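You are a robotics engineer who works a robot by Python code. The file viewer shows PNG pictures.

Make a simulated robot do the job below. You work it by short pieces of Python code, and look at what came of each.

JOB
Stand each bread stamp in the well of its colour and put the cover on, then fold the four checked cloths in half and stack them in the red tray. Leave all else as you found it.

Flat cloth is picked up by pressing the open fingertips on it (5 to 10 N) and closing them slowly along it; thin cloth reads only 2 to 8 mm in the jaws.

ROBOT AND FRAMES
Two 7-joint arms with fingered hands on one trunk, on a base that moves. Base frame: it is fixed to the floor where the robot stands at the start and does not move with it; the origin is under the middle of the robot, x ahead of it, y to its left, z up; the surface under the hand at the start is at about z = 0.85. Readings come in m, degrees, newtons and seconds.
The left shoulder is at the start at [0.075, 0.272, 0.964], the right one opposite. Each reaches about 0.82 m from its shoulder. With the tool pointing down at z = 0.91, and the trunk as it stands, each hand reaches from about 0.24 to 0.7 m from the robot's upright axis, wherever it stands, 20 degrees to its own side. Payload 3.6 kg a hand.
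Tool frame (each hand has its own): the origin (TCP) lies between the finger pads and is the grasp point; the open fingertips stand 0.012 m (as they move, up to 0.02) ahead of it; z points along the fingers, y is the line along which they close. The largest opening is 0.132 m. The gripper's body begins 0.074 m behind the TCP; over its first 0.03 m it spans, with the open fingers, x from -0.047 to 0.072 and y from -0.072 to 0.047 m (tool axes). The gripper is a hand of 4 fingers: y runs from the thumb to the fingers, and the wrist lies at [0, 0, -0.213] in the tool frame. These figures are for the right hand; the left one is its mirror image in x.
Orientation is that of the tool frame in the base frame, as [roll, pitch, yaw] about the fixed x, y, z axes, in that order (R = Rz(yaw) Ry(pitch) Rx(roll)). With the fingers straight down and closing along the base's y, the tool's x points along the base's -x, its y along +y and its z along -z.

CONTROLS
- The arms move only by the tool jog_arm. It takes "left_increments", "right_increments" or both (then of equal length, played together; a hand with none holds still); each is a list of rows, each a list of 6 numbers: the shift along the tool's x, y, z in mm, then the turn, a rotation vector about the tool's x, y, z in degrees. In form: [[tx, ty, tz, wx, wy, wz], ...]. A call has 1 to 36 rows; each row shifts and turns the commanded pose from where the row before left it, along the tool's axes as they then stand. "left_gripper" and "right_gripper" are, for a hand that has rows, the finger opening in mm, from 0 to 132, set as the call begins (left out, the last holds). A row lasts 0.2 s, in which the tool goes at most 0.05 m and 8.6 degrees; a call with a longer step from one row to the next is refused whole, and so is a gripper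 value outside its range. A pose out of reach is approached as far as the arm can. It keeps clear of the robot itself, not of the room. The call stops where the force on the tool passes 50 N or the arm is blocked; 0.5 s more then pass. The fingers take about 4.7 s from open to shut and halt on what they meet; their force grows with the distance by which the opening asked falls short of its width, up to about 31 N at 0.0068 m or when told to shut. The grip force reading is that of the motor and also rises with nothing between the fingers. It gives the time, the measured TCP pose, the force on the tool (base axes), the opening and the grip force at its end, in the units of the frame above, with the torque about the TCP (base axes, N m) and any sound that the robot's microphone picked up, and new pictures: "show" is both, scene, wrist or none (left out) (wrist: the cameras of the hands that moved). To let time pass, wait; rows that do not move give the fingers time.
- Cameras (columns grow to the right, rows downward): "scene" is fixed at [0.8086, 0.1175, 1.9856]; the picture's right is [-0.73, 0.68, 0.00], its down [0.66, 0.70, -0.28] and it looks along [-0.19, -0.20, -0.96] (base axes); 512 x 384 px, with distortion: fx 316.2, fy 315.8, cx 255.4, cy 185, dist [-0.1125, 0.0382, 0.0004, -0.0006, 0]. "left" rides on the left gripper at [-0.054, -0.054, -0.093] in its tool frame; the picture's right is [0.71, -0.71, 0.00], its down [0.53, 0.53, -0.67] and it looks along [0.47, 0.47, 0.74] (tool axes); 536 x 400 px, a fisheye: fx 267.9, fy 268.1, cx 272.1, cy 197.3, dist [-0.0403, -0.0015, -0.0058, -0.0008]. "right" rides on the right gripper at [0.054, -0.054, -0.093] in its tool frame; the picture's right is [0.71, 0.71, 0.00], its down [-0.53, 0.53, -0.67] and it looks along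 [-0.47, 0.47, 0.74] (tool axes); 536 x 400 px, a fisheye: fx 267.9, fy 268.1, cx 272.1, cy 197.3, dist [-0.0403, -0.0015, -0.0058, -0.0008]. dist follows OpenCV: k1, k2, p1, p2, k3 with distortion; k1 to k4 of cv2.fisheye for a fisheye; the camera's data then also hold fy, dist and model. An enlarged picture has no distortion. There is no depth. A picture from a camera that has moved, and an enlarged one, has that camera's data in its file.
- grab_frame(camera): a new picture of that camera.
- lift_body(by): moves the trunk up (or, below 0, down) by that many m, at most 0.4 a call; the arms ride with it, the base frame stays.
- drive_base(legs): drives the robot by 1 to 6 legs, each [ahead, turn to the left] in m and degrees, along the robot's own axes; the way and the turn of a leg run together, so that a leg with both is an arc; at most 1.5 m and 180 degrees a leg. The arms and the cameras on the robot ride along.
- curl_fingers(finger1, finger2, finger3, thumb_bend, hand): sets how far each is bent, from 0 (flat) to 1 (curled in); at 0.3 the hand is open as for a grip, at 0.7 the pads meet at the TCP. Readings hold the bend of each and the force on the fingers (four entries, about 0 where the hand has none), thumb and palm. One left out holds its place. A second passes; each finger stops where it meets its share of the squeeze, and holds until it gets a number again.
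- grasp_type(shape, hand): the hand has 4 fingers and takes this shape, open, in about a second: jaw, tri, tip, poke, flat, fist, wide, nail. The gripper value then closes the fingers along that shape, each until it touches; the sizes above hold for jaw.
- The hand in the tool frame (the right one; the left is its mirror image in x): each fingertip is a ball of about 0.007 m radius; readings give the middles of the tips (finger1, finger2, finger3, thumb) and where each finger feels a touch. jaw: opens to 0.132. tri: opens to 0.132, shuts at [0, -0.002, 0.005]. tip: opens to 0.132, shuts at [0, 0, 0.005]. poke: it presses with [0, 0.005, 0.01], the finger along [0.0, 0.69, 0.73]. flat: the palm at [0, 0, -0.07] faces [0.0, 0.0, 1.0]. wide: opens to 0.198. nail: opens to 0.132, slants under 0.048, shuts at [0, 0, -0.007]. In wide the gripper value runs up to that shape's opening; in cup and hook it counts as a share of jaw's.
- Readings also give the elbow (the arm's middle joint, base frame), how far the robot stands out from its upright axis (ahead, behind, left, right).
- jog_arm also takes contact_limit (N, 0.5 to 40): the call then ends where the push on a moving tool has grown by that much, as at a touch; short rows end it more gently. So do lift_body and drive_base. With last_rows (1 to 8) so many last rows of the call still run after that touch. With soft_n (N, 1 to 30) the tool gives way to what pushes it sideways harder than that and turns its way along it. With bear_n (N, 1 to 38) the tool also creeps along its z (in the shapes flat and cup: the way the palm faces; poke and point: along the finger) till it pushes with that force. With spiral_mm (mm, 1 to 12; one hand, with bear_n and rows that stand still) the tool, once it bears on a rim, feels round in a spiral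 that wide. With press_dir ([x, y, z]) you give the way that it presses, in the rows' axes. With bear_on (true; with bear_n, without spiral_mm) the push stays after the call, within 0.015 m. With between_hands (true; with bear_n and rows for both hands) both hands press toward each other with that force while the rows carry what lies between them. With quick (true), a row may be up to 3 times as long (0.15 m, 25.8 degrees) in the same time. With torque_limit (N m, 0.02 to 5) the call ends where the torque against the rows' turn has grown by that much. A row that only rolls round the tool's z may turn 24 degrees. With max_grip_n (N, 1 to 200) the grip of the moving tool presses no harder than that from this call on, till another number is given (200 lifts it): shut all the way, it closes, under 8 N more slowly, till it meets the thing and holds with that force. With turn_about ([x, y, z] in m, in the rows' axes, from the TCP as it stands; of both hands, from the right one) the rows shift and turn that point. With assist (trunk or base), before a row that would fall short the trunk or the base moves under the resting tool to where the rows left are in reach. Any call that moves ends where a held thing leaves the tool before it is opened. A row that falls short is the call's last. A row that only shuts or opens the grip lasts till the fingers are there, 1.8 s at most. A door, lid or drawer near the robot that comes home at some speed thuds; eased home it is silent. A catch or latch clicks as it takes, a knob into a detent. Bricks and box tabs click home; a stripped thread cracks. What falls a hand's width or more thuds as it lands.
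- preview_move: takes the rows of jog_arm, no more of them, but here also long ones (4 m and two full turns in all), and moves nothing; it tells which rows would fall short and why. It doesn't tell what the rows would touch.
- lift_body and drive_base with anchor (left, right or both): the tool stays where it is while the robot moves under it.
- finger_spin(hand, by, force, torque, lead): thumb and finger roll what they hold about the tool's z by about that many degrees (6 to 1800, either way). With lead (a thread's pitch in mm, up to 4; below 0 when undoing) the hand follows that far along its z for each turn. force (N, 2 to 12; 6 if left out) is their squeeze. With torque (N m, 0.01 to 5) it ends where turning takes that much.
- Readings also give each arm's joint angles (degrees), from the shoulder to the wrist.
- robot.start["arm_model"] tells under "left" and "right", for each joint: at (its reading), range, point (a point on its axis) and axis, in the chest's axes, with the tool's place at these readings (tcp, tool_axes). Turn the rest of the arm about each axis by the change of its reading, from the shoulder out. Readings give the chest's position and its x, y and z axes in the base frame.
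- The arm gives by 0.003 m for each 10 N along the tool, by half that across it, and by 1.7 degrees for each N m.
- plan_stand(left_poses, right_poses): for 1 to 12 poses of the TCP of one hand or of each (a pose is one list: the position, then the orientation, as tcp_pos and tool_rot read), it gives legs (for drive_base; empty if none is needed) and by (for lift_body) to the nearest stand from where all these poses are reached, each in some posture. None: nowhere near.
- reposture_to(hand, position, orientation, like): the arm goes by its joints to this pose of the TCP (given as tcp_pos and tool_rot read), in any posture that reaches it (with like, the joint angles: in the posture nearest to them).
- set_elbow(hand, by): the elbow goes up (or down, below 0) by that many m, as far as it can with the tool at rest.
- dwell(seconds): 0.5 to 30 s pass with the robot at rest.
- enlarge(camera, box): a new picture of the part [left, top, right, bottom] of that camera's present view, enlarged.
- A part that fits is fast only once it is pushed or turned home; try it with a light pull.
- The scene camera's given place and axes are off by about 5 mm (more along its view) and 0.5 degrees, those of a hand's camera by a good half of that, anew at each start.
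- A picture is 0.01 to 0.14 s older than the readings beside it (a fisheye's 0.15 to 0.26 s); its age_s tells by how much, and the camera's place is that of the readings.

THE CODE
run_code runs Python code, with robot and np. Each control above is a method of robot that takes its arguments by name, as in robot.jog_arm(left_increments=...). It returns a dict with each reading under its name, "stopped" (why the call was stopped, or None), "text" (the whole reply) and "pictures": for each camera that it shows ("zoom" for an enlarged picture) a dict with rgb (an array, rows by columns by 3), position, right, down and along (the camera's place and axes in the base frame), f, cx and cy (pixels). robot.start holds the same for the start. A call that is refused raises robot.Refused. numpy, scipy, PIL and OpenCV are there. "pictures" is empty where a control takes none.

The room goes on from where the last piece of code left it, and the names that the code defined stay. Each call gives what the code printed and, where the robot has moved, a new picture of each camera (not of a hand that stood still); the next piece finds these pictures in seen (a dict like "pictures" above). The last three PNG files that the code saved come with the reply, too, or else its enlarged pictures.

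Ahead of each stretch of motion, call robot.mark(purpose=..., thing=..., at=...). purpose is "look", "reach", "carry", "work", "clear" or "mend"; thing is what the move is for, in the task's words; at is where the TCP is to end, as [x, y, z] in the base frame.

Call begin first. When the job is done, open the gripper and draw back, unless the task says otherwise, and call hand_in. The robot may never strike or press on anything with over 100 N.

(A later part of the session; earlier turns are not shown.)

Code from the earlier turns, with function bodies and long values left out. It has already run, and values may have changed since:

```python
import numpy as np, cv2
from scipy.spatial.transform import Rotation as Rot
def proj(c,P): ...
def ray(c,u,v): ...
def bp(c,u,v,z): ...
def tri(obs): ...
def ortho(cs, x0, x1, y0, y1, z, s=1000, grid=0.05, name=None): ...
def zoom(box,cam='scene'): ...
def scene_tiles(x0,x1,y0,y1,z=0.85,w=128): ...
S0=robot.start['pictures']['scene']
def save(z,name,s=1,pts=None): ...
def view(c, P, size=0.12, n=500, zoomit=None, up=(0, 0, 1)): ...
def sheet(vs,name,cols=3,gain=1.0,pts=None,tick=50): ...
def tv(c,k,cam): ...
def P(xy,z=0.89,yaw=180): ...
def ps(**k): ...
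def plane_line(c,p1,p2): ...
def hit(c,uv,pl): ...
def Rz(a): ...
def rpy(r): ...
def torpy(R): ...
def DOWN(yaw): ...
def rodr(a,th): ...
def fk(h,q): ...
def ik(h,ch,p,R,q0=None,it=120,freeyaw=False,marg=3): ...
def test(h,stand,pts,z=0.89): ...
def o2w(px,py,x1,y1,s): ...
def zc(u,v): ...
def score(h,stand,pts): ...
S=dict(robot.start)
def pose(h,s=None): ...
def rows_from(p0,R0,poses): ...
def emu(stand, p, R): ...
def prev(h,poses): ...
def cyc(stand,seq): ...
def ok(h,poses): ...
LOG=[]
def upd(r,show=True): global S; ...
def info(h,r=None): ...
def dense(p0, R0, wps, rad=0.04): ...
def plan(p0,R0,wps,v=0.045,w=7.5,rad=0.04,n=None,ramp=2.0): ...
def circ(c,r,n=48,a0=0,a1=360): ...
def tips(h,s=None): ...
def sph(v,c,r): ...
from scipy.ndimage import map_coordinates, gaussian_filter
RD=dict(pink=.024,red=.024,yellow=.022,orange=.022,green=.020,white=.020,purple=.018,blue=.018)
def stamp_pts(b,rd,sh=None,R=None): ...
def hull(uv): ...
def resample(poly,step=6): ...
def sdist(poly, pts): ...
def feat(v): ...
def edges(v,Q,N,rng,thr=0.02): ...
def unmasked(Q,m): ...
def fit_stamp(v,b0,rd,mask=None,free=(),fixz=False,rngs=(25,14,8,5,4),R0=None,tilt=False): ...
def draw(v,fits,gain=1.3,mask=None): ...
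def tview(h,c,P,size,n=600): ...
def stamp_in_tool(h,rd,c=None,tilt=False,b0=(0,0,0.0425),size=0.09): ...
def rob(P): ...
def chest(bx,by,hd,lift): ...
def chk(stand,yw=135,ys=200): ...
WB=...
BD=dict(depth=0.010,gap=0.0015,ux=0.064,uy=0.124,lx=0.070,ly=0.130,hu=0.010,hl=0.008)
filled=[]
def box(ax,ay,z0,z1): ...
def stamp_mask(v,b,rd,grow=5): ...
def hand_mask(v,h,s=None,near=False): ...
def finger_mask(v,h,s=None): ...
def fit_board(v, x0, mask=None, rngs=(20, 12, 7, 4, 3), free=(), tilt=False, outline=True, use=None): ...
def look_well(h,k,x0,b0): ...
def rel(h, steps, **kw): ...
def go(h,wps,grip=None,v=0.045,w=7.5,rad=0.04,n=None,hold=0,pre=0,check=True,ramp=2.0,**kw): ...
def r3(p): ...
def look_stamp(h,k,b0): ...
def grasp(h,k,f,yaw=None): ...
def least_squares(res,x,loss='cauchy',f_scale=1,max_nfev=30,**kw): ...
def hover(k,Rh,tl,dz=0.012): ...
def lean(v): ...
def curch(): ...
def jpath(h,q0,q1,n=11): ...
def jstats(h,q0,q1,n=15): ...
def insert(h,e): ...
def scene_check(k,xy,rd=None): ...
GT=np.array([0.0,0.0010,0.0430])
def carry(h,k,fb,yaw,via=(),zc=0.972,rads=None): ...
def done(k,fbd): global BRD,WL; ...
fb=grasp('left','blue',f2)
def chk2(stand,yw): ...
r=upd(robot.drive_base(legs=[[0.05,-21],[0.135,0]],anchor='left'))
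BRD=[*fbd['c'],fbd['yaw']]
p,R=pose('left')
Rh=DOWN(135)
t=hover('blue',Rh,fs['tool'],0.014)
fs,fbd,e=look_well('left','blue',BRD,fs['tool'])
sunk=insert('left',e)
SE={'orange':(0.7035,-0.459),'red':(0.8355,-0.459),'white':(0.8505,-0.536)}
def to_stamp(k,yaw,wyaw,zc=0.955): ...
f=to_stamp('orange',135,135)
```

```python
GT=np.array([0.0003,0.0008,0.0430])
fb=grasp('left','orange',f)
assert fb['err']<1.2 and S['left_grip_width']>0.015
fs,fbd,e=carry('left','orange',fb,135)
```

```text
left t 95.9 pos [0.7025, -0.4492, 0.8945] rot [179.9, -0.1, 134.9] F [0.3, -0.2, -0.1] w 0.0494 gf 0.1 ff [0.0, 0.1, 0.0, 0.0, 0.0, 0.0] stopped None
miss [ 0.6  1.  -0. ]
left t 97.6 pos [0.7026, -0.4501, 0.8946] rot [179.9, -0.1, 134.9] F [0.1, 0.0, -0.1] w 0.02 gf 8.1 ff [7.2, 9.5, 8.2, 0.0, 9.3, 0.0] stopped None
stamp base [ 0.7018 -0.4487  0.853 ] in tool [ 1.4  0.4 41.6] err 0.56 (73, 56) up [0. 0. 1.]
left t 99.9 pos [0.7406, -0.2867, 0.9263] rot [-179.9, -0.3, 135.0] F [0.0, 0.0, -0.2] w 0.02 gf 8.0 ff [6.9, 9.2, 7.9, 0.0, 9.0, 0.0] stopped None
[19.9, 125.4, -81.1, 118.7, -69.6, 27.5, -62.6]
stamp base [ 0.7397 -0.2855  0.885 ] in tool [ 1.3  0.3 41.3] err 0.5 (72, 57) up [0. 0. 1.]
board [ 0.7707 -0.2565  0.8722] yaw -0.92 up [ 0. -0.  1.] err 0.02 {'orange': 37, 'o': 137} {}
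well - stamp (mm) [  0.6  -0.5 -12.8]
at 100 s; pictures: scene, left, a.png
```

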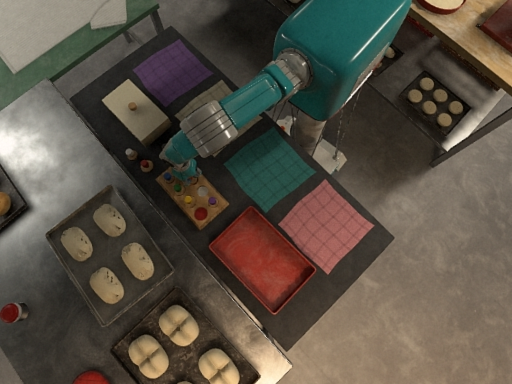

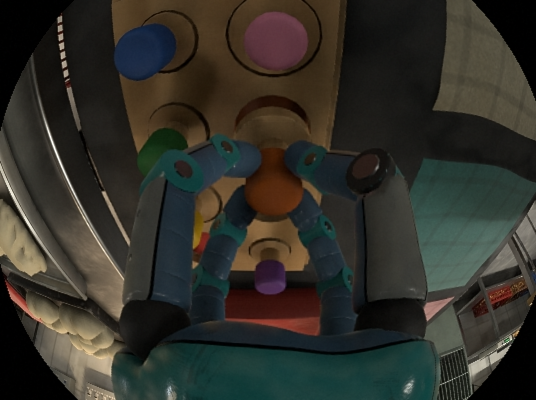

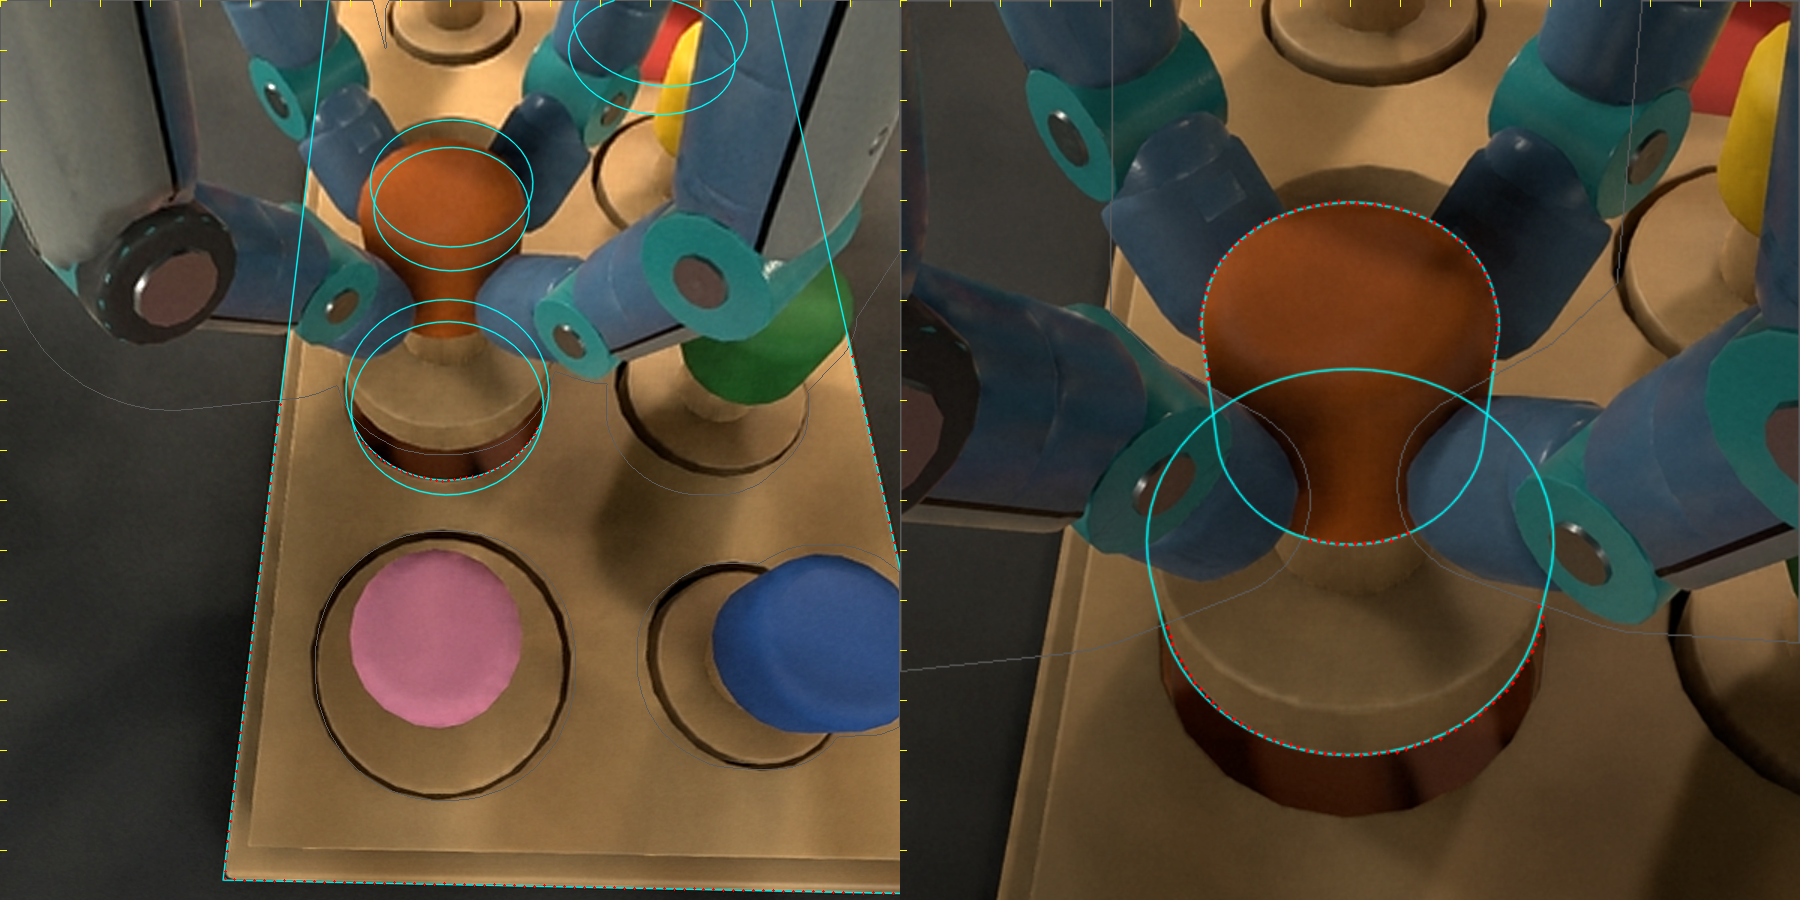

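```python
sunk=insert('left',e)
assert sunk>0.0055
done('orange',fbd); BRD[2]=0.871
f=to_stamp('red',135,135)
```

```text
left t 101.4 pos [0.741, -0.2873, 0.9137] rot [-180.0, 0.0, 135.3] F [-0.6, 0.0, -0.4] w 0.0194 gf 9.7 ff [8.0, 10.3, 9.3, 0.1, 10.8, 0.0] stopped stopped in row 5 (left hand): the force on the tool changed by as much as was asked; the commanded pose now lies on the row's line, as far along as the tool got
sunk below the rim (mm) -0.2
Traceback (most recent call last):
  File "code54", line 3, in <module>
    assert sunk>0.0055
           ^^^^^^^^^^^
AssertionError
at 101 s; pictures: scene, left
```

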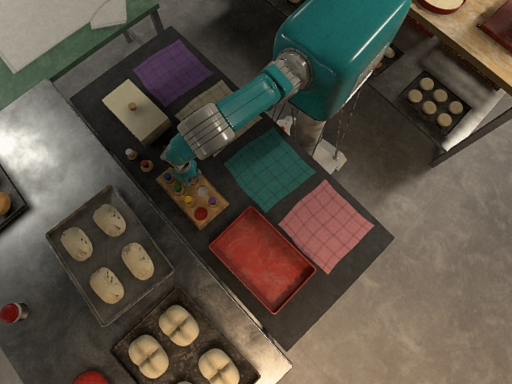

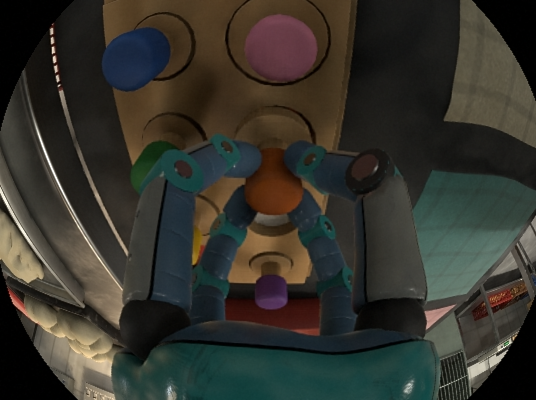

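```python
print(S['left_wrist_torque'],LOG[-2]['left_wrist_torque'])
fs,fbd,e=look_well('left','orange',BRD,fs['tool'])
```

```text
[-0.01, -0.01, -0.01] [-0.01, 0.01, 0.0]
stamp base [ 0.7404 -0.2865  0.8723] in tool [ 1.   0.2 41.4] err 0.46 (73, 57) up [0. 0. 1.]
board [ 0.7704 -0.2567  0.8731] yaw -1.07 up [ 0. -0.  1.] err 0.32 {'white': 12, 'o': 89} {}
well - stamp (mm) [-0.6  0.3  0.9]
at 101 s; pictures: a.png
```

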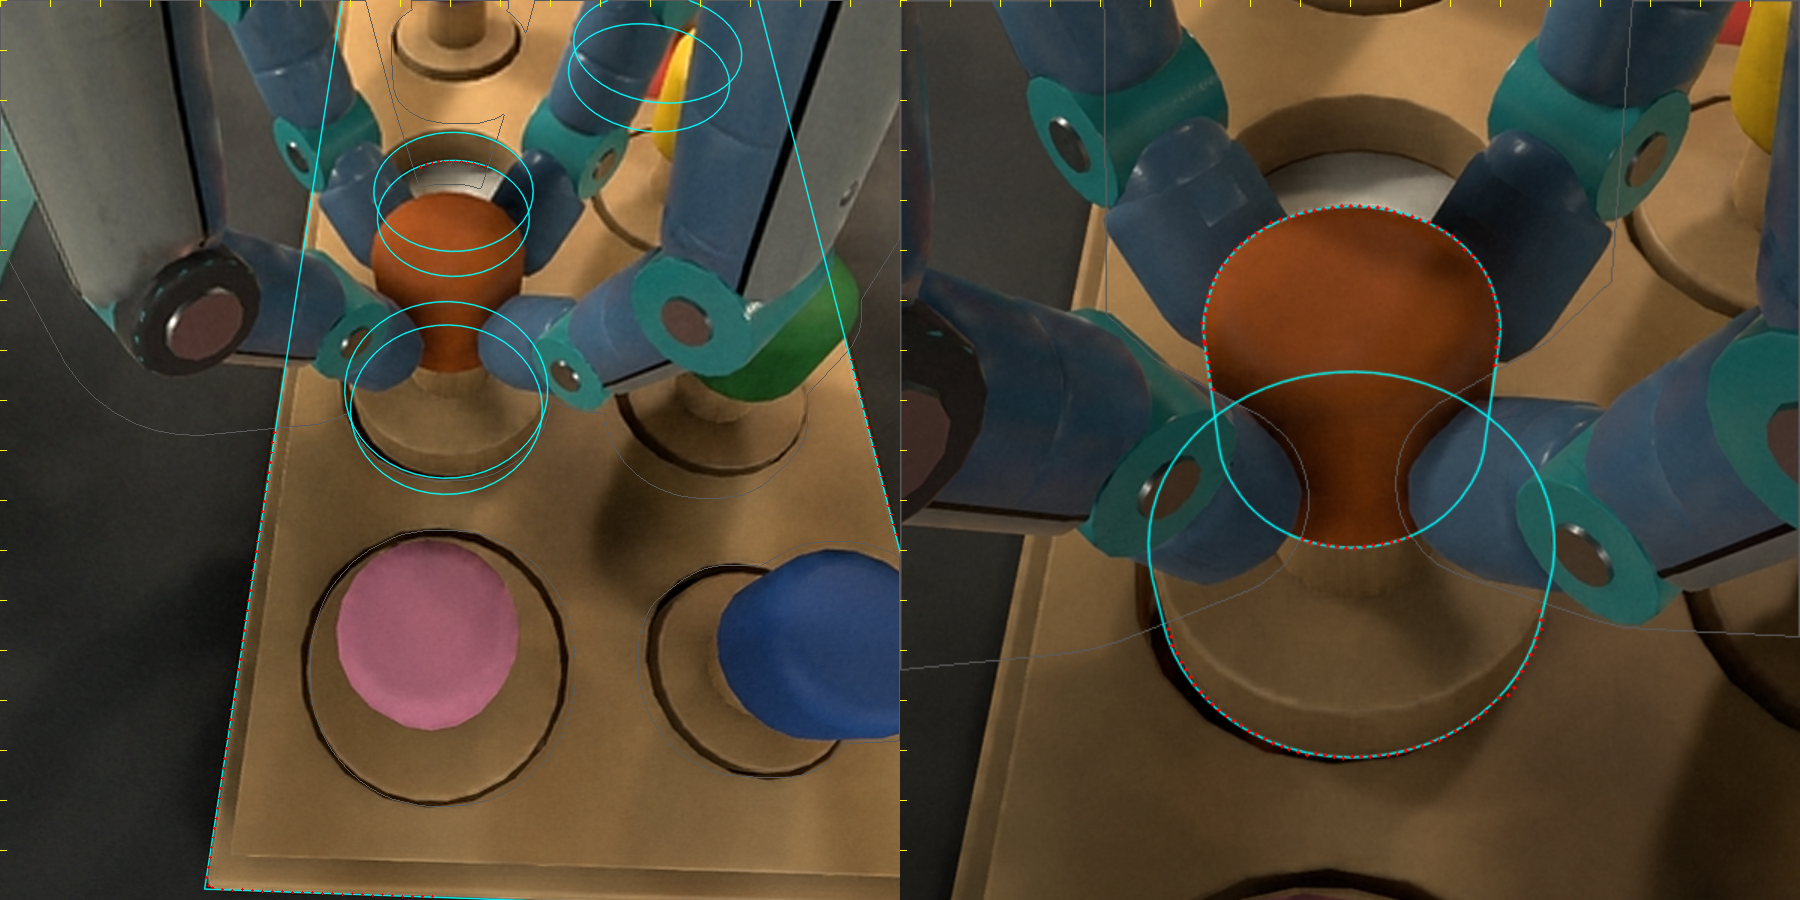

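```python
z0=S['left_tcp_pos'][2]
r=rel('left',[[-0.0013,-0.0003,0.0003],[0,0,-0.003],[0,0,-0.004],[0,0,-0.002],[0,0,-0.002],[0,0,-0.002]],contact_limit=3)
print(z0-S['left_tcp_pos'][2])
```

```text
left t 103.1 pos [0.7397, -0.2881, 0.9052] rot [-180.0, 0.0, 135.3] F [0.0, 0.3, 0.8] w 0.0194 gf 12.0 ff [9.1, 12.1, 10.8, 0.1, 11.9, 0.0] stopped stopped in row 6 (left hand): the force on the tool changed by as much as was asked; the commanded pose now lies on the row's line, as far along as the tool got
0.008499999999999952
at 103 s; pictures: scene, left
```

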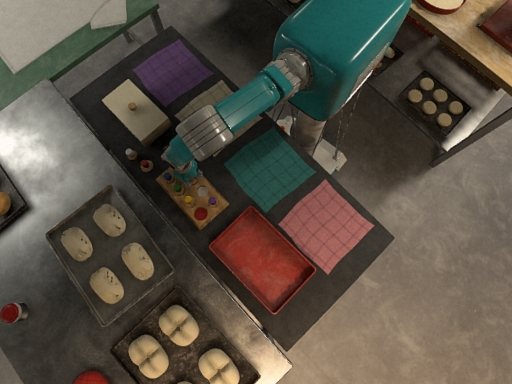

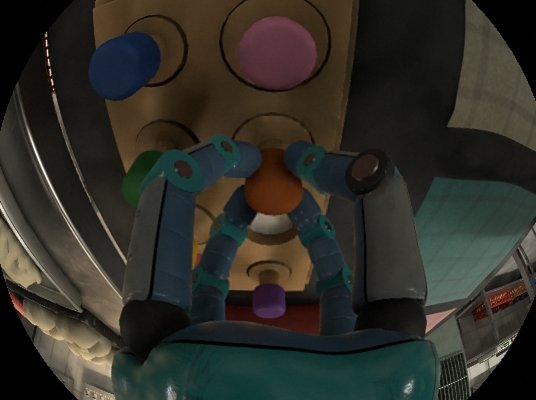

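```python
def edges_signed(v,Q,N,rng,thr=0.03):
    F=feat(v)[...,3]; t=np.arange(-rng,rng+.1,0.5); X=Q[:,None,:]+t[None,:,None]*N[:,None,:]
    if 'lum' not in v: v['lum']=gaussian_filter(v['rgb'].astype(np.float32).mean(2),1.0)
    G=map_coordinates(v['lum'],[X[...,1],X[...,0]],order=1,mode='nearest'); D=np.gradient(G,0.5,axis=1)/(G.max(1,keepdims=True)+5)
    j=D.argmax(1); i=np.arange(len(Q)); h,w=F.shape[:2]
    good=(D[i,j]>0.06)&(j>0)&(j<len(t)-1)&(Q[:,0]>6)&(Q[:,1]>6)&(Q[:,0]<w-6)&(Q[:,1]<h-6)
    return X[i,j][good]
def refine_board(fbd,mask,skip=None):
    v=fbd['v']; x=np.r_[fbd['c'],np.radians(fbd['yaw'])/10]; m=mask.copy()
    for k in filled:
        K,D=stamp_pts(fbd['w'][k]-[0,0,0.009],RD[k]); uv=proj(v,K)
        if np.abs(uv).max()<1e4:
            mm=np.zeros_like(m); cv2.fillConvexPoly(mm,hull(uv).astype(np.int32),1); m|=cv2.dilate(mm,np.ones((21,21),np.uint8))
    def sil(x):
        R=Rz(np.degrees(x[3]*10)); out={}
        for k in WB:
            if k==skip: continue
            w=np.r_[WB[k],0]; r=RD[k]+BD['gap']
            out[k]=(proj(v,circ(w,r+(0.0002 if k in filled else 0),48)@R.T+x[:3]),)+(() if k in filled else (proj(v,circ(w-[0,0,BD['depth']],r,48)@R.T+x[:3]),))
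        out['o']=(hull(proj(v,np.vstack([box(BD['ux'],BD['uy'],0,-BD['hu']),box(BD['lx'],BD['ly'],-BD['hu'],-BD['hu']-BD['hl'])])@R.T+x[:3])),)
        return out
    for rng in (7,4):
        s=sil(x); E={}
        for k,ps in s.items():
            if max(np.abs(p).max() for p in ps)>1e5: continue
            e=[]
            for i,P_ in enumerate(ps):
                Q,N=resample(P_,6 if k!='o' else 12); o=unmasked(Q,m)&unmasked(Q+N*rng,m)&unmasked(Q-N*rng,m)
                if len(ps)==2: o&=sdist(ps[1-i],Q)<-2
                if o.any(): e.append((edges_signed if k in filled else edges)(v,Q[o],N[o],rng))
            if e and sum(map(len,e)): E[k]=np.vstack(e)
        def res(x):
            s=sil(x); return np.concatenate([np.max([sdist(p,e) for p in s[k]],0)*(1 if k!='o' else 0.3) for k,e in E.items()])
        sol=least_squares(res,x,f_scale=1.0); x=sol.x
    out=dict(c=x[:3],yaw=np.degrees(x[3]*10),v=v,mask=m,polys=[p for ps in sil(x).values() for p in ps],pts=np.vstack(list(E.values())))
    out['w']={k:x[:3]+Rz(out['yaw'])@np.r_[WB[k],0] for k in WB}
    print('refined',x[:3].round(4),round(out['yaw'],2),'err',np.median(abs(sol.fun)).round(2),{k:len(e) for k,e in E.items()}); return out
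def look_well(h,k,x0,b0):
    c=robot.grab_frame(camera=h)['pictures'][h]
    fs=stamp_in_tool(h,RD[k],c,b0=b0)
    p,R=pose(h); wp=np.r_[x0[:3]]+Rz(x0[3])@np.r_[WB[k],0]
    d=c['position']-p; d[2]=0
    v=tview(h,c,wp+0.2*d,0.2,900)
    m=hand_mask(v,h)|stamp_mask(v,fs['b'],RD[k],6)
    fbd=fit_board(v,x0,mask=m,rngs=(14,8,5,4)); print('first (mm)',((fbd['w'][k]-fs['b'])*1000).round(1))
    fbd=refine_board(fbd,m)
    e=fbd['w'][k]-fs['b']; print('well - stamp (mm)',(e*1000).round(1))
    a=draw(fs['v'],[fs],mask=fs['m']); a['rgb']=cv2.resize(a['rgb'],(900,900))
    sheet([draw(v,[fbd],gain=1.6,mask=fbd['mask']),a],'a.png',cols=2)
    return fs,fbd,e
fr=refine_board(fbd,hand_mask(fbd['v'],'left',LOG[-2])|stamp_mask(fbd['v'],fs['b'],RD['orange'],6),skip='orange'); print('check on the caught picture',((fr['w']['orange']-fs['b'])*1000).round(1))
sheet([draw(fbd['v'],[fr],gain=1.6,mask=fr['mask'])],'c.png',cols=1)
done('orange',fr); BRD[2]=0.871
f=to_stamp('red',135,135)
```

```text
refined [ 0.7699 -0.2567  0.8738] -0.99 err 0.53 {'green': 40, 'blue': 69, 'purple': 32, 'white': 12, 'pink': 110, 'o': 72}
check on the caught picture [-1.   0.3  1.5]
red scene [ 0.8353 -0.4587  0.851 ] err 0.49 (53, 67)
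True
left t 106.6 pos [0.8348, -0.4514, 0.9271] rot [179.9, 0.0, 135.2] F [-0.1, 0.0, 0.1] w 0.0483 gf 0.1 ff [0.0, 0.0, 0.0, 0.0, 0.0, 0.0] stopped None
[30.1, 99.1, -61.9, 79.5, -72.0, 60.1, -65.7]
red base [ 0.8327 -0.4481  0.8522] vs guess [-1.6  3.6  0.2] err 0.5 (91, 83)
at 107 s; pictures: scene, left, c.png, a.png
```

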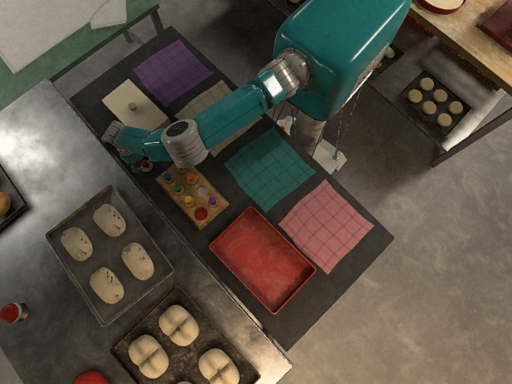

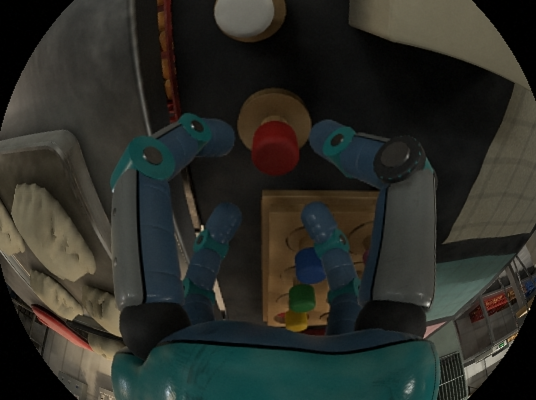

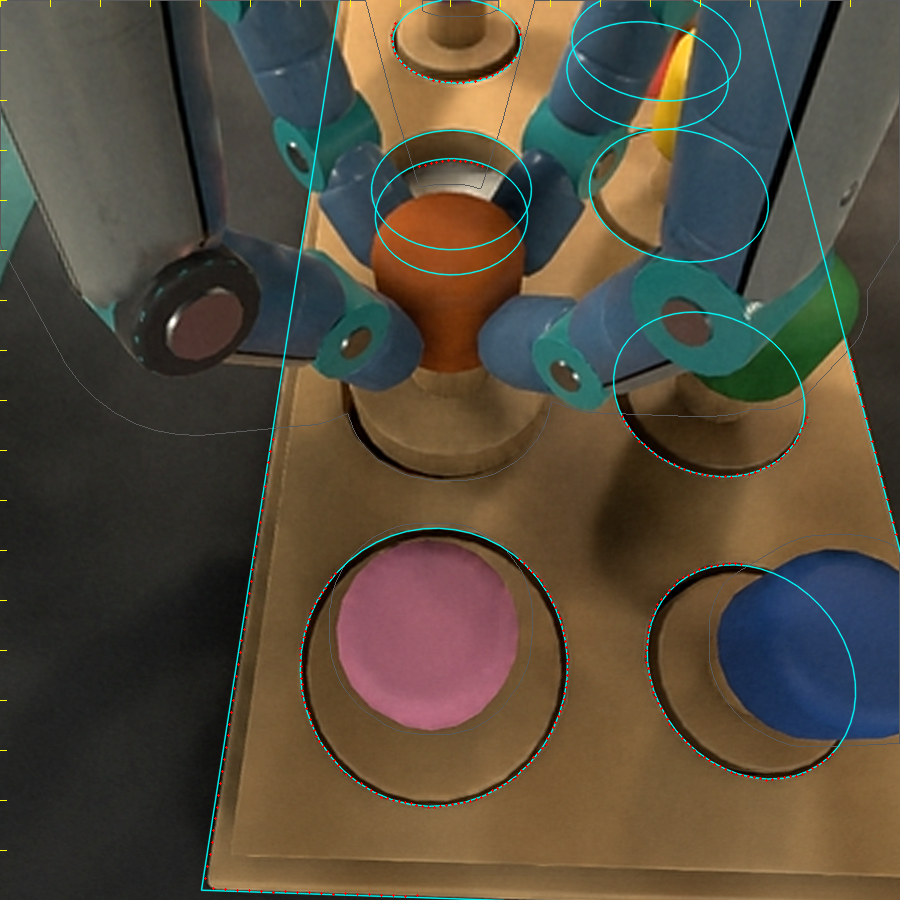

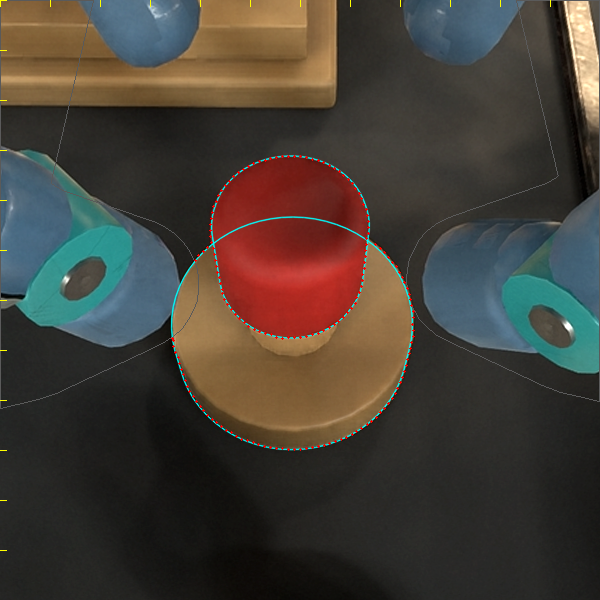

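```python
fb=grasp('left','red',f)
assert fb['err']<1.2 and S['left_grip_width']>0.015
fs,fbd,e=carry('left','red',fb,135)
```

```text
left t 107.5 pos [0.8322, -0.4485, 0.8946] rot [179.9, 0.1, 135.2] F [-0.2, -0.1, 0.1] w 0.0483 gf 0.1 ff [0.0, 0.0, 0.0, 0.0, 0.1, 0.0] stopped None
miss [-0.1  0.5 -0.6]
left t 109.3 pos [0.8323, -0.449, 0.8954] rot [179.9, 0.1, 135.2] F [-0.2, 0.1, 0.0] w 0.0178 gf 12.7 ff [10.8, 11.1, 10.3, 0.0, 11.8, 0.1] stopped None
stamp base [ 0.8353 -0.4472  0.8538] in tool [-0.8  3.3 41.6] err 0.49 (68, 58) up [0. 0. 1.]
left t 112.1 pos [0.7996, -0.1684, 0.9262] rot [-179.8, 0.0, 134.9] F [0.0, -0.1, -0.2] w 0.0184 gf 12.8 ff [11.5, 12.3, 10.6, 0.1, 12.1, 0.0] stopped None
[32.0, 128.4, -110.7, 105.9, -34.9, 24.2, -112.9]
stamp base [ 0.8024 -0.1669  0.8854] in tool [-0.9  3.2 40.8] err 0.5 (70, 58) up [0. 0. 1.]
board [ 0.7675 -0.2562  0.872 ] yaw -0.57 up [ 0. -0.  1.] err 0.5 {'red': 37, 'white': 99, 'o': 65} {}
first (mm) [ -4.    0.4 -13.4]
refined [ 0.7674 -0.2565  0.8728] -0.74 err 0.6 {'red': 38, 'yellow': 90, 'green': 16, 'purple': 39, 'white': 100, 'orange': 21, 'o': 50}
well - stamp (mm) [ -3.8   0.1 -12.6]
at 112 s; pictures: scene, left, a.png
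```

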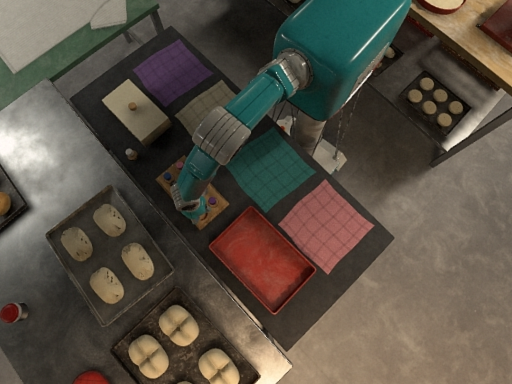

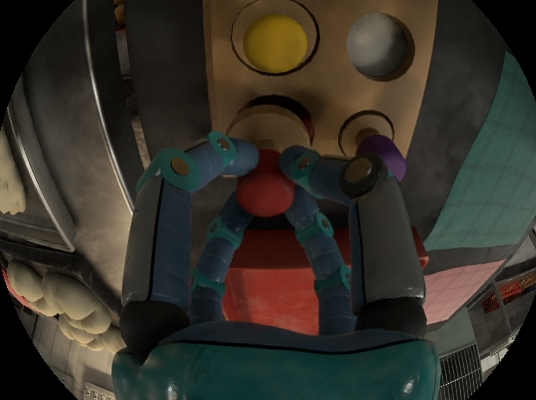

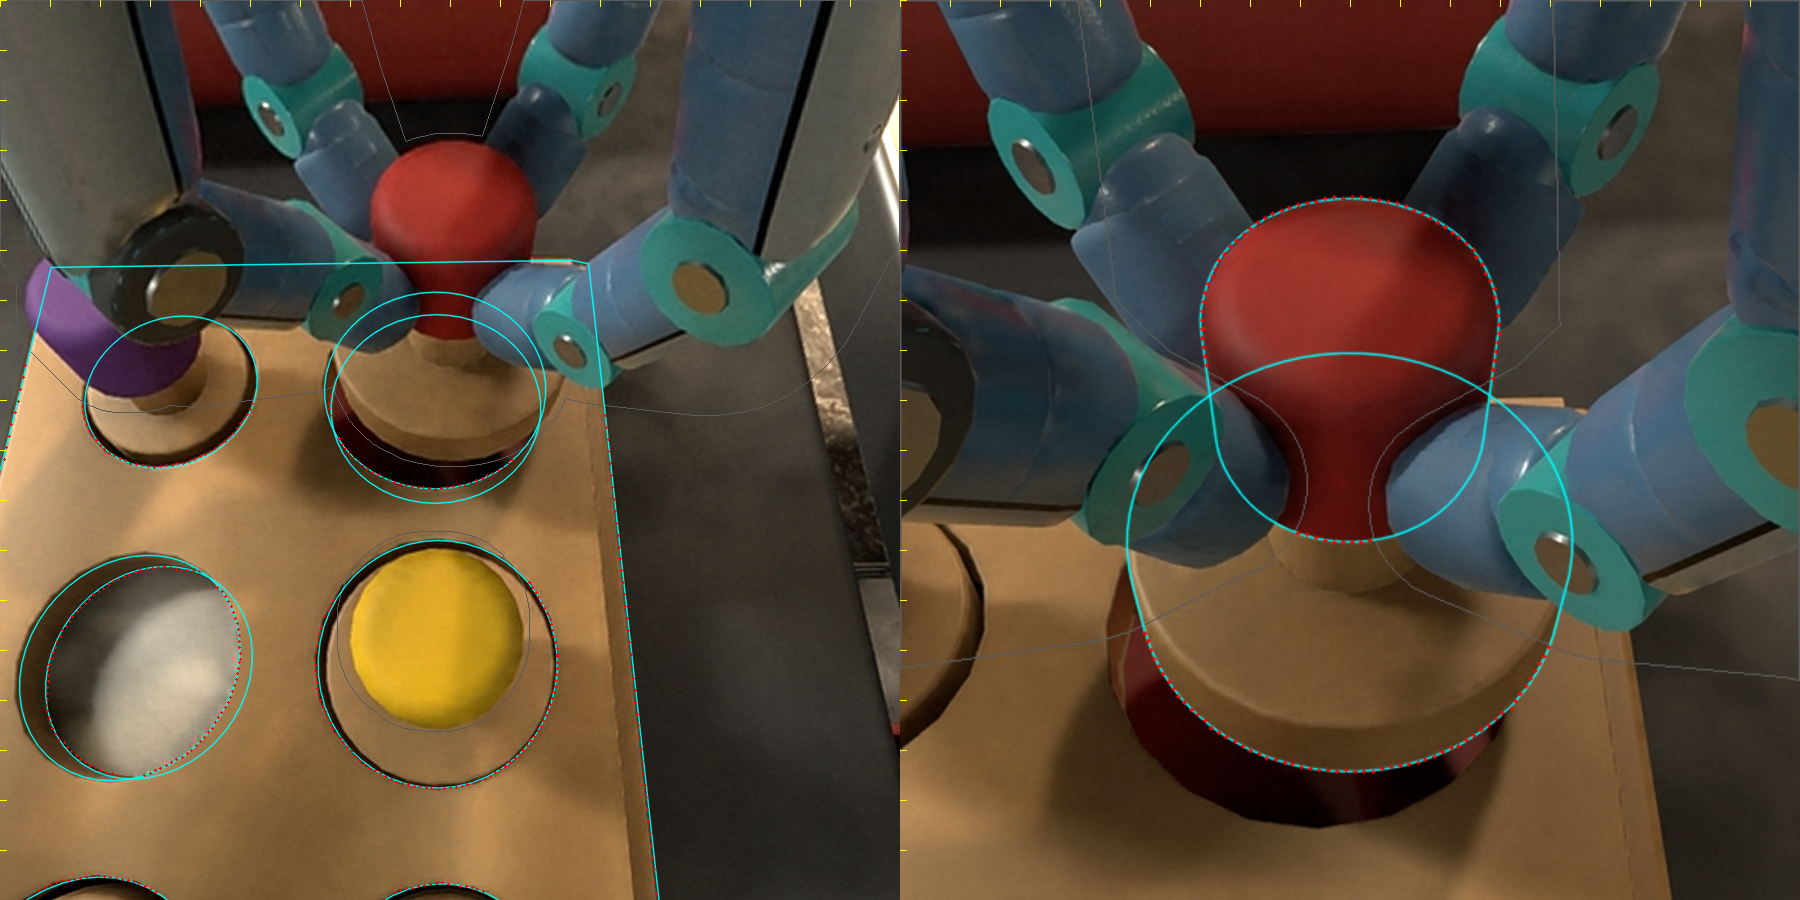

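```python
sunk=insert('left',e)
assert sunk>0.0055
done('red',fbd); BRD[2]=0.8715
f=to_stamp('white',135,135)
```

```text
left t 114.3 pos [0.7961, -0.1685, 0.9049] rot [-179.8, 0.0, 134.9] F [0.2, -0.2, 1.1] w 0.0184 gf 12.2 ff [11.7, 12.7, 10.6, 0.0, 12.2, 0.0] stopped stopped in row 8 (left hand): the force on the tool changed by as much as was asked; the commanded pose now lies on the row's line, as far along as the tool got
sunk below the rim (mm) 8.7
white scene [ 0.8506 -0.535   0.851 ] err 0.02 (53, 53)
True
left t 118.7 pos [0.8481, -0.5284, 0.926] rot [179.8, 0.0, 134.8] F [-0.1, 0.2, 0.1] w 0.0489 gf 0.1 ff [0.1, 0.1, 0.0, 0.0, 0.0, 0.0] stopped None
[40.5, 83.9, -58.0, 59.7, -80.6, 72.2, -68.7]
white base [ 0.8491 -0.5251  0.8509] vs guess [-0.5  2.9 -1.1] err 0.5 (91, 76)
at 119 s; pictures: scene, left, a.png
```

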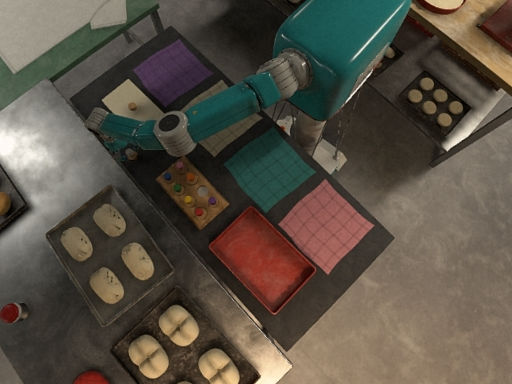

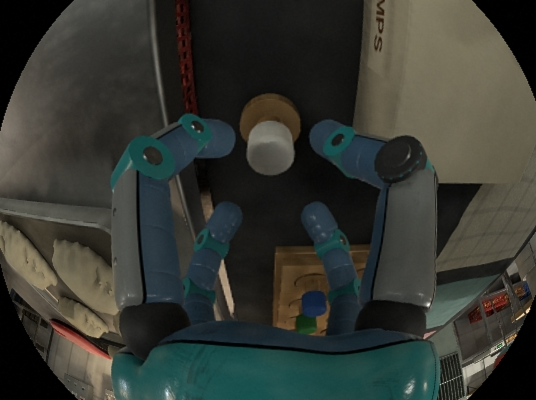

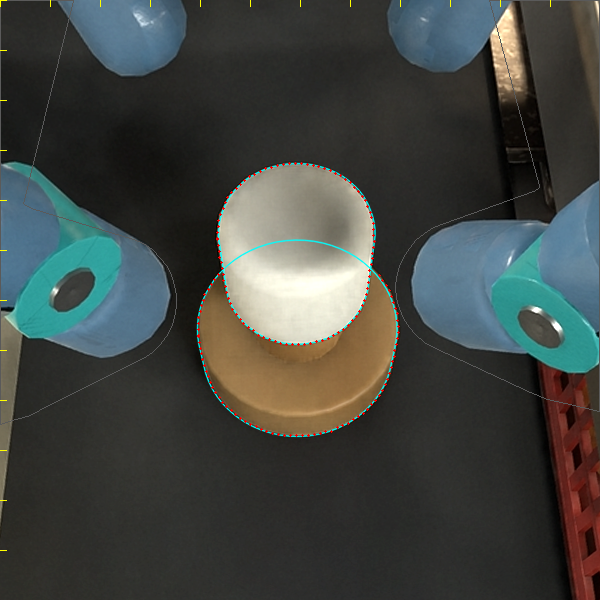

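```python
fb=grasp('left','white',f)
assert fb['err']<1.2 and S['left_grip_width']>0.015
fs,fbd,e=carry('left','white',fb,135)
```

```text
left t 119.6 pos [0.8484, -0.5263, 0.8939] rot [179.8, -0.1, 134.8] F [-0.1, 0.1, -0.1] w 0.0489 gf 0.0 ff [0.1, 0.0, 0.1, 0.0, 0.0, 0.1] stopped None
miss [-0.2 -0.4  0. ]
left t 121.5 pos [0.8497, -0.5262, 0.8941] rot [179.8, 0.0, 134.8] F [0.0, 0.0, -0.1] w 0.0184 gf 11.8 ff [9.7, 12.0, 10.0, 0.0, 12.8, 0.0] stopped None
stamp base [ 0.8515 -0.5239  0.8542] in tool [ 0.4  2.8 40. ] err 0.02 (68, 51) up [0. 0. 1.]
left t 124.4 pos [0.7342, -0.2277, 0.9256] rot [-179.9, -0.1, 134.9] F [-0.2, -0.1, -0.2] w 0.0178 gf 11.7 ff [9.8, 12.2, 10.0, 0.0, 12.2, 0.0] stopped None
[18.0, 129.7, -90.7, 121.9, -62.7, 18.3, -75.5]
stamp base [ 0.7364 -0.2252  0.8856] in tool [ 0.2  3.4 40. ] err 0.5 (66, 49) up [0. 0. 1.]
board [ 0.7685 -0.2569  0.873 ] yaw -0.8 up [ 0. -0.  1.] err 0.05 {'white': 37, 'o': 69} {}
first (mm) [  2.5  -1.3 -12.6]
refined [ 0.7683 -0.2568  0.8729] -0.95 err 0.49 {'yellow': 42, 'green': 76, 'blue': 14, 'white': 37, 'orange': 91, 'pink': 32, 'o': 56}
well - stamp (mm) [  2.4  -1.1 -12.7]
at 124 s; pictures: scene, left, a.png
```

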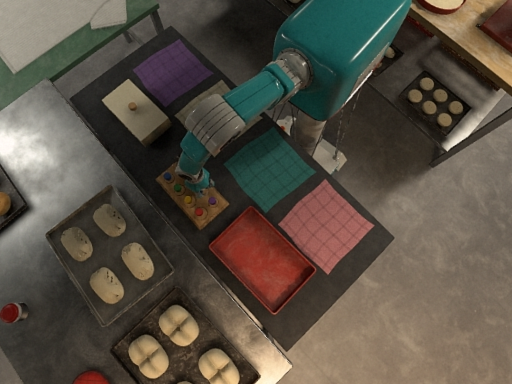

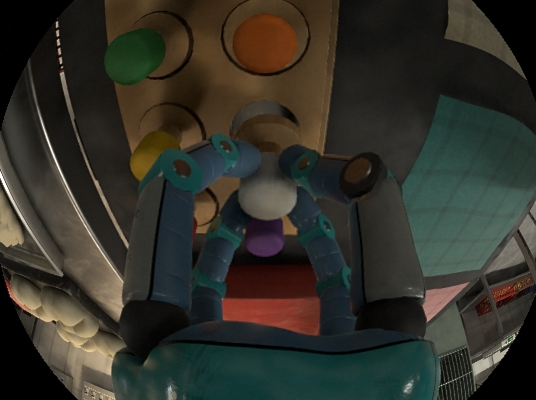

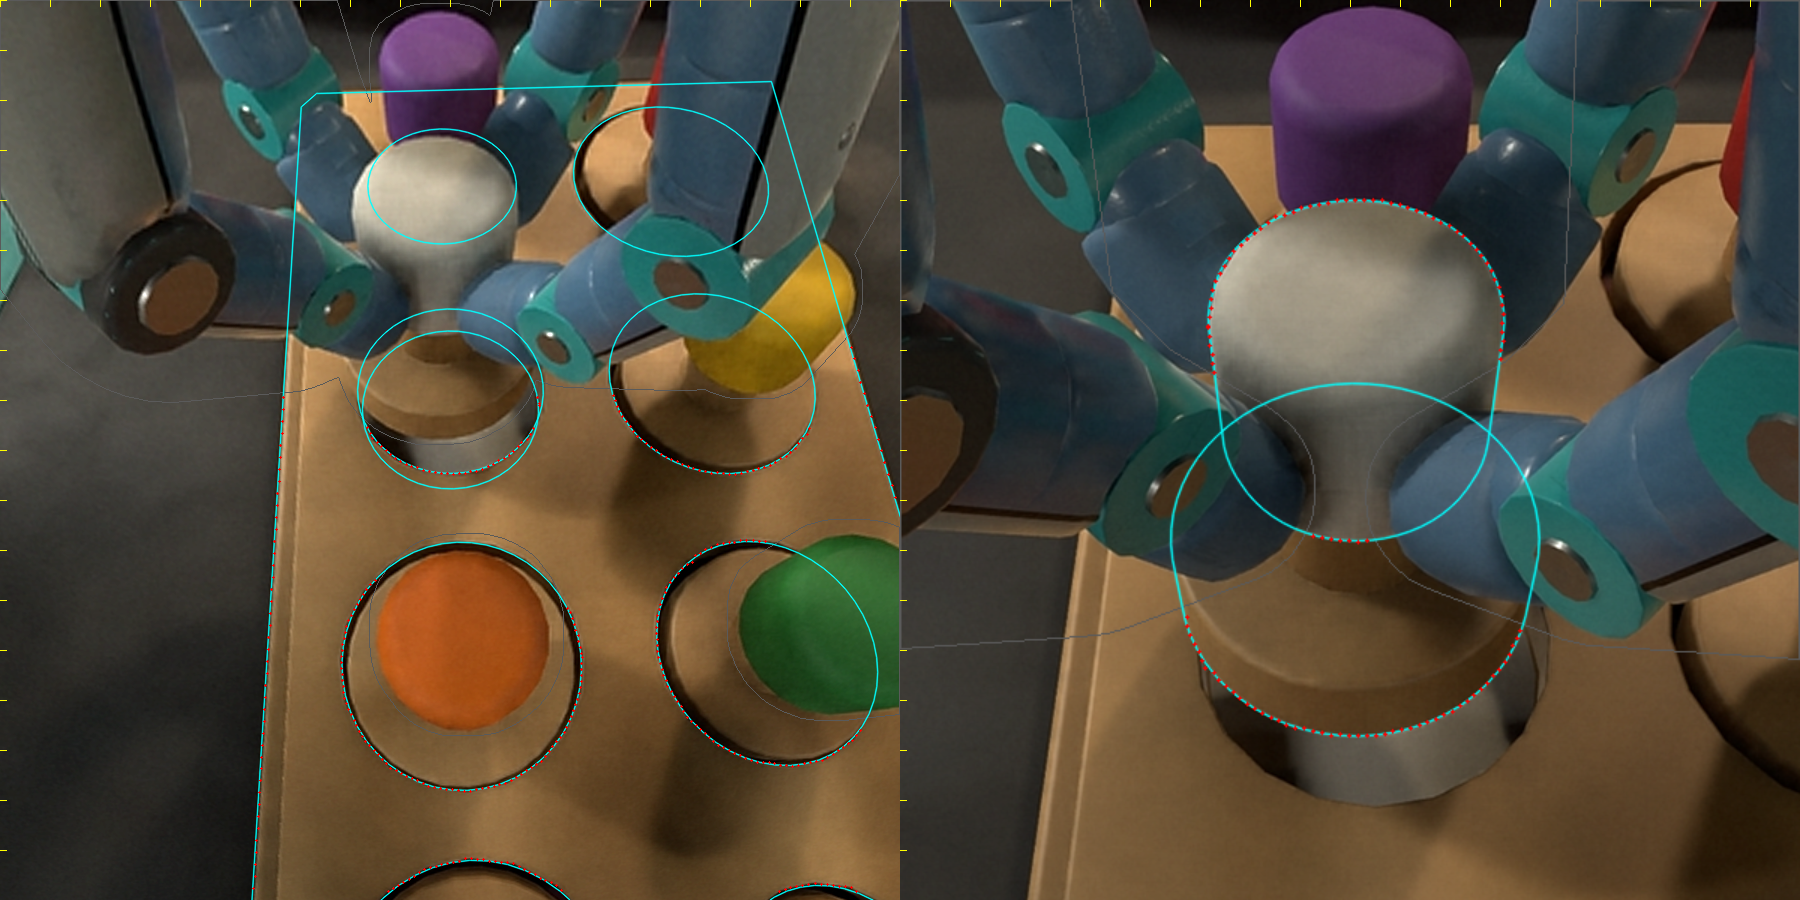

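```python
sunk=insert('left',e)
assert sunk>0.0055
done('white',fbd)
CV=dict(ax=0.0687,ay=0.1288,h=0.060,rk=0.015,hk=0.025)
def cover_sil(v,x,R0=None,d=None):
    d=d or CV; R=Rot.from_rotvec(np.array([x[4],x[5],x[3]])*10).as_matrix(); c=np.array(x[:3])  # c = middle of the top face
    B=proj(v,box(d['ax'],d['ay'],0,-d['h'])@R.T+c)
    K=proj(v,np.vstack([circ([0,0,0.001],d['rk'],48),circ([0,0,d['hk']-0.002],d['rk'],48),circ([0,0,d['hk']],d['rk']-0.002,48)])@R.T+c)
    return hull(B),hull(K)
def fit_cover(v,x0,mask=None,rngs=(12,7,4),fixz=False,free=(),knob=True,tilt=False):
    x=np.r_[x0[:3],np.radians(x0[3])/10,0,0,[CV[k] for k in free]]
    def sil(x):
        d=dict(CV); d.update({k:x[6+i] for i,k in enumerate(free)}); y=x.copy()
        if fixz: y[2]=x0[2]
        if not tilt: y[4:6]=0
        return cover_sil(v,y,d=d)
    for rng in rngs:
        hb,hk=sil(x); Q,N=resample(hb,8); o=unmasked(Q,mask)&(sdist(hk,Q)>rng); eb=edges(v,Q[o],N[o],rng)
        Q,N=resample(hk,4); o=unmasked(Q,mask); ek=edges(v,Q[o],N[o],rng) if knob and o.any() else np.zeros((0,2))
        def res(x):
            hb,hk=sil(x); return np.r_[sdist(hb,eb),sdist(hk,ek),x[4]*100,x[5]*100]
        sol=least_squares(res,x,f_scale=max(1,rng/5)); x=sol.x
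    if fixz: x[2]=x0[2]
    out=dict(c=x[:3],yaw=np.degrees(x[3]*10),polys=list(sil(x)),pts=np.vstack([eb,ek]),v=v,x=x)
    print('cover',x[:3].round(4),'yaw',round(out['yaw'],2),'tilt',np.degrees(x[4:6]*10).round(2),'err',np.median(abs(sol.fun)).round(2),len(eb),len(ek),{k:round(x[6+i],4) for i,k in enumerate(free)}); return out
vc=view(S0,[0.727,-0.66,0.89],0.3,900,'scene',up=(1,0,0))
fc=fit_cover(vc,[0.7266,-0.660,0.910,2.0],fixz=True,free=('ax','ay','h','rk','hk'))
sheet([draw(vc,[fc])],'a.png',cols=1)
p,R=pose('left'); g=np.array([0.726,-0.650]); Rc=DOWN(227); Rb=DOWN(224.2)
out=[(p+[0,0,0.055],R),([*g,0.985],Rc),([*g,0.96],Rc)]
back=[([*g,0.927],Rc),([*g,1.005],Rc),([0.769,-0.257,1.005],Rb),([0.769,-0.257,0.935],Rb),([0.769,-0.257,0.99],Rb)]
print(ok('left',plan(p,R,out,n=16,rad=0.02)+plan(out[-1][0],out[-1][1],back,n=20,rad=0.005,ramp=0.1)))
```

```text
left t 126.5 pos [0.7379, -0.2296, 0.9042] rot [-180.0, -0.1, 134.9] F [0.2, 0.0, 1.0] w 0.0178 gf 12.2 ff [10.4, 12.6, 10.3, 0.0, 12.2, 0.1] stopped stopped in row 8 (left hand): the force on the tool changed by as much as was asked; the commanded pose now lies on the row's line, as far along as the tool got
sunk below the rim (mm) 8.7
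cover [ 0.7268 -0.6647  0.91  ] yaw 2.04 tilt [0. 0.] err 0.44 288 79 {'ax': np.float64(0.0693), 'ay': np.float64(0.1253), 'h': np.float64(0.0751), 'rk': np.float64(0.0142), 'hk': np.float64(0.0217)}
(True, 'every row is in reach\nleft fingertips at the last pose, as now bent (base frame): [[0.781, -0.245, 0.984], [0.756, -0.243, 0.984], [0.758, -0.267, 0.984], [0.779, -0.266, 0.984]]')
at 127 s; pictures: scene, left, a.png
```

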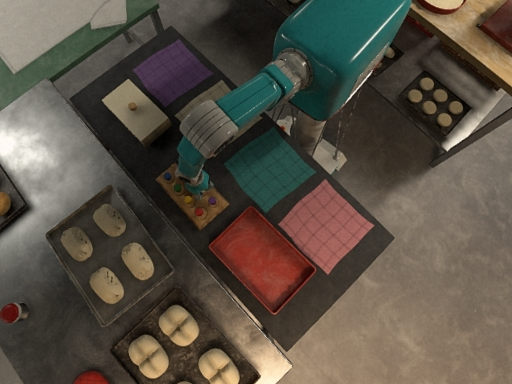

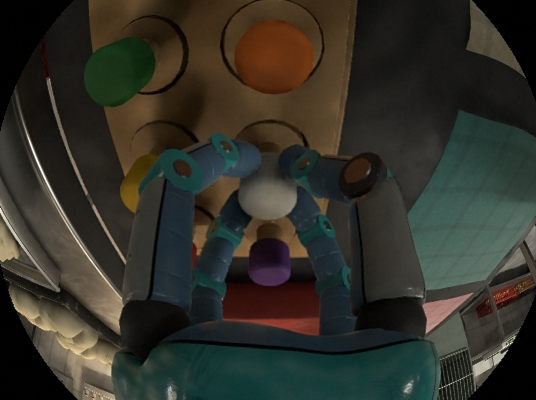

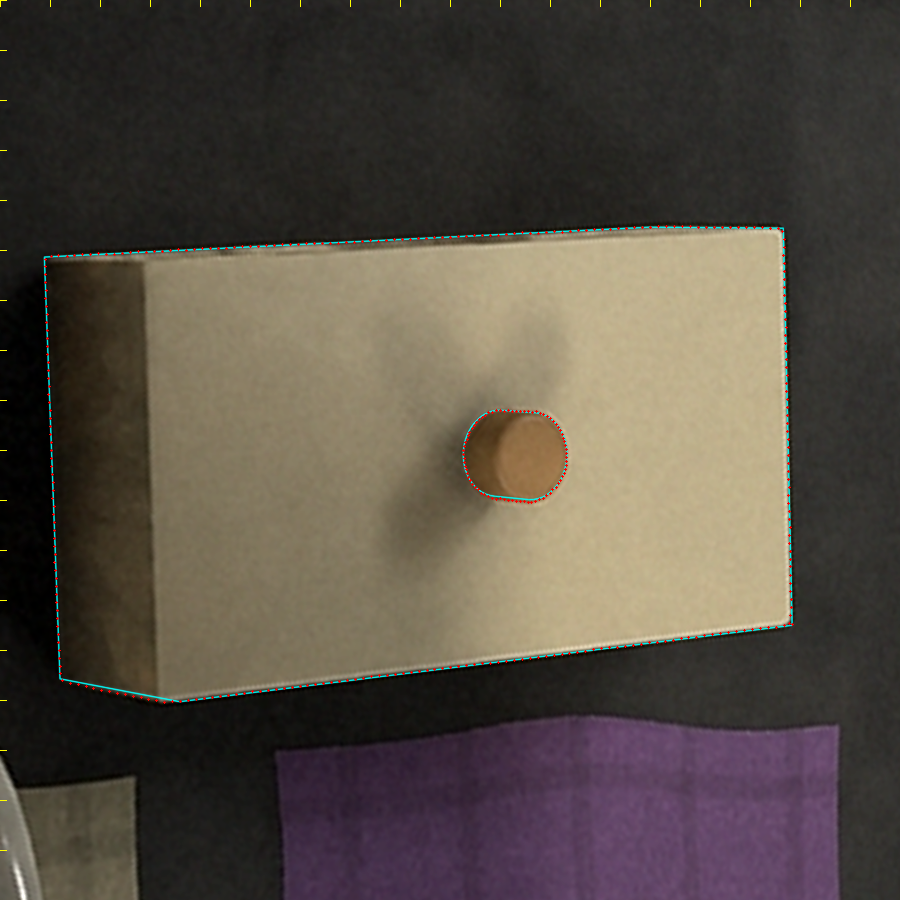

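```python
robot.mark(purpose='reach',thing='cover',at=[0.726,-0.65,0.933])
out=[(p+[0,0,0.06],R),([*g,0.99],Rc),([*g,0.966],Rc)]
go('left',out,grip=52,pre=2,rad=[0.025,0.03],v=0.04,w=8); print(S['left_joint angles'])
c=robot.grab_frame(camera='left')['pictures']['left']; Lcv=c
p,R=pose('left')
v=view(c,[0.74,-0.65,0.91],0.36,1000,'left',up=(-1,0,0))
m=hand_mask(v,'left')
hb,hk=cover_sil(v,[0.726,-0.650,0.912,np.radians(1.4)/10,0,0])
sheet([draw(v,[dict(polys=[hb,hk],pts=[])],mask=m)],'a.png',cols=1)
vs_=view(S0,[0.773,-0.265,0.88],0.3,800,'scene',up=(1,0,0)); sheet([vs_],'b.png',cols=1,gain=1.5)
```

```text
left t 131.6 pos [0.7273, -0.6502, 0.9666] rot [179.8, 0.1, -132.6] F [-0.3, 0.2, 0.1] w 0.0513 gf 0.0 ff [0.0, 0.0, 0.0, 0.1, 0.1, 0.0] stopped None
[49.6, 67.3, -42.9, 63.4, -100.9, 89.5, 43.2]
at 132 s; pictures: scene, left, a.png, b.png
```

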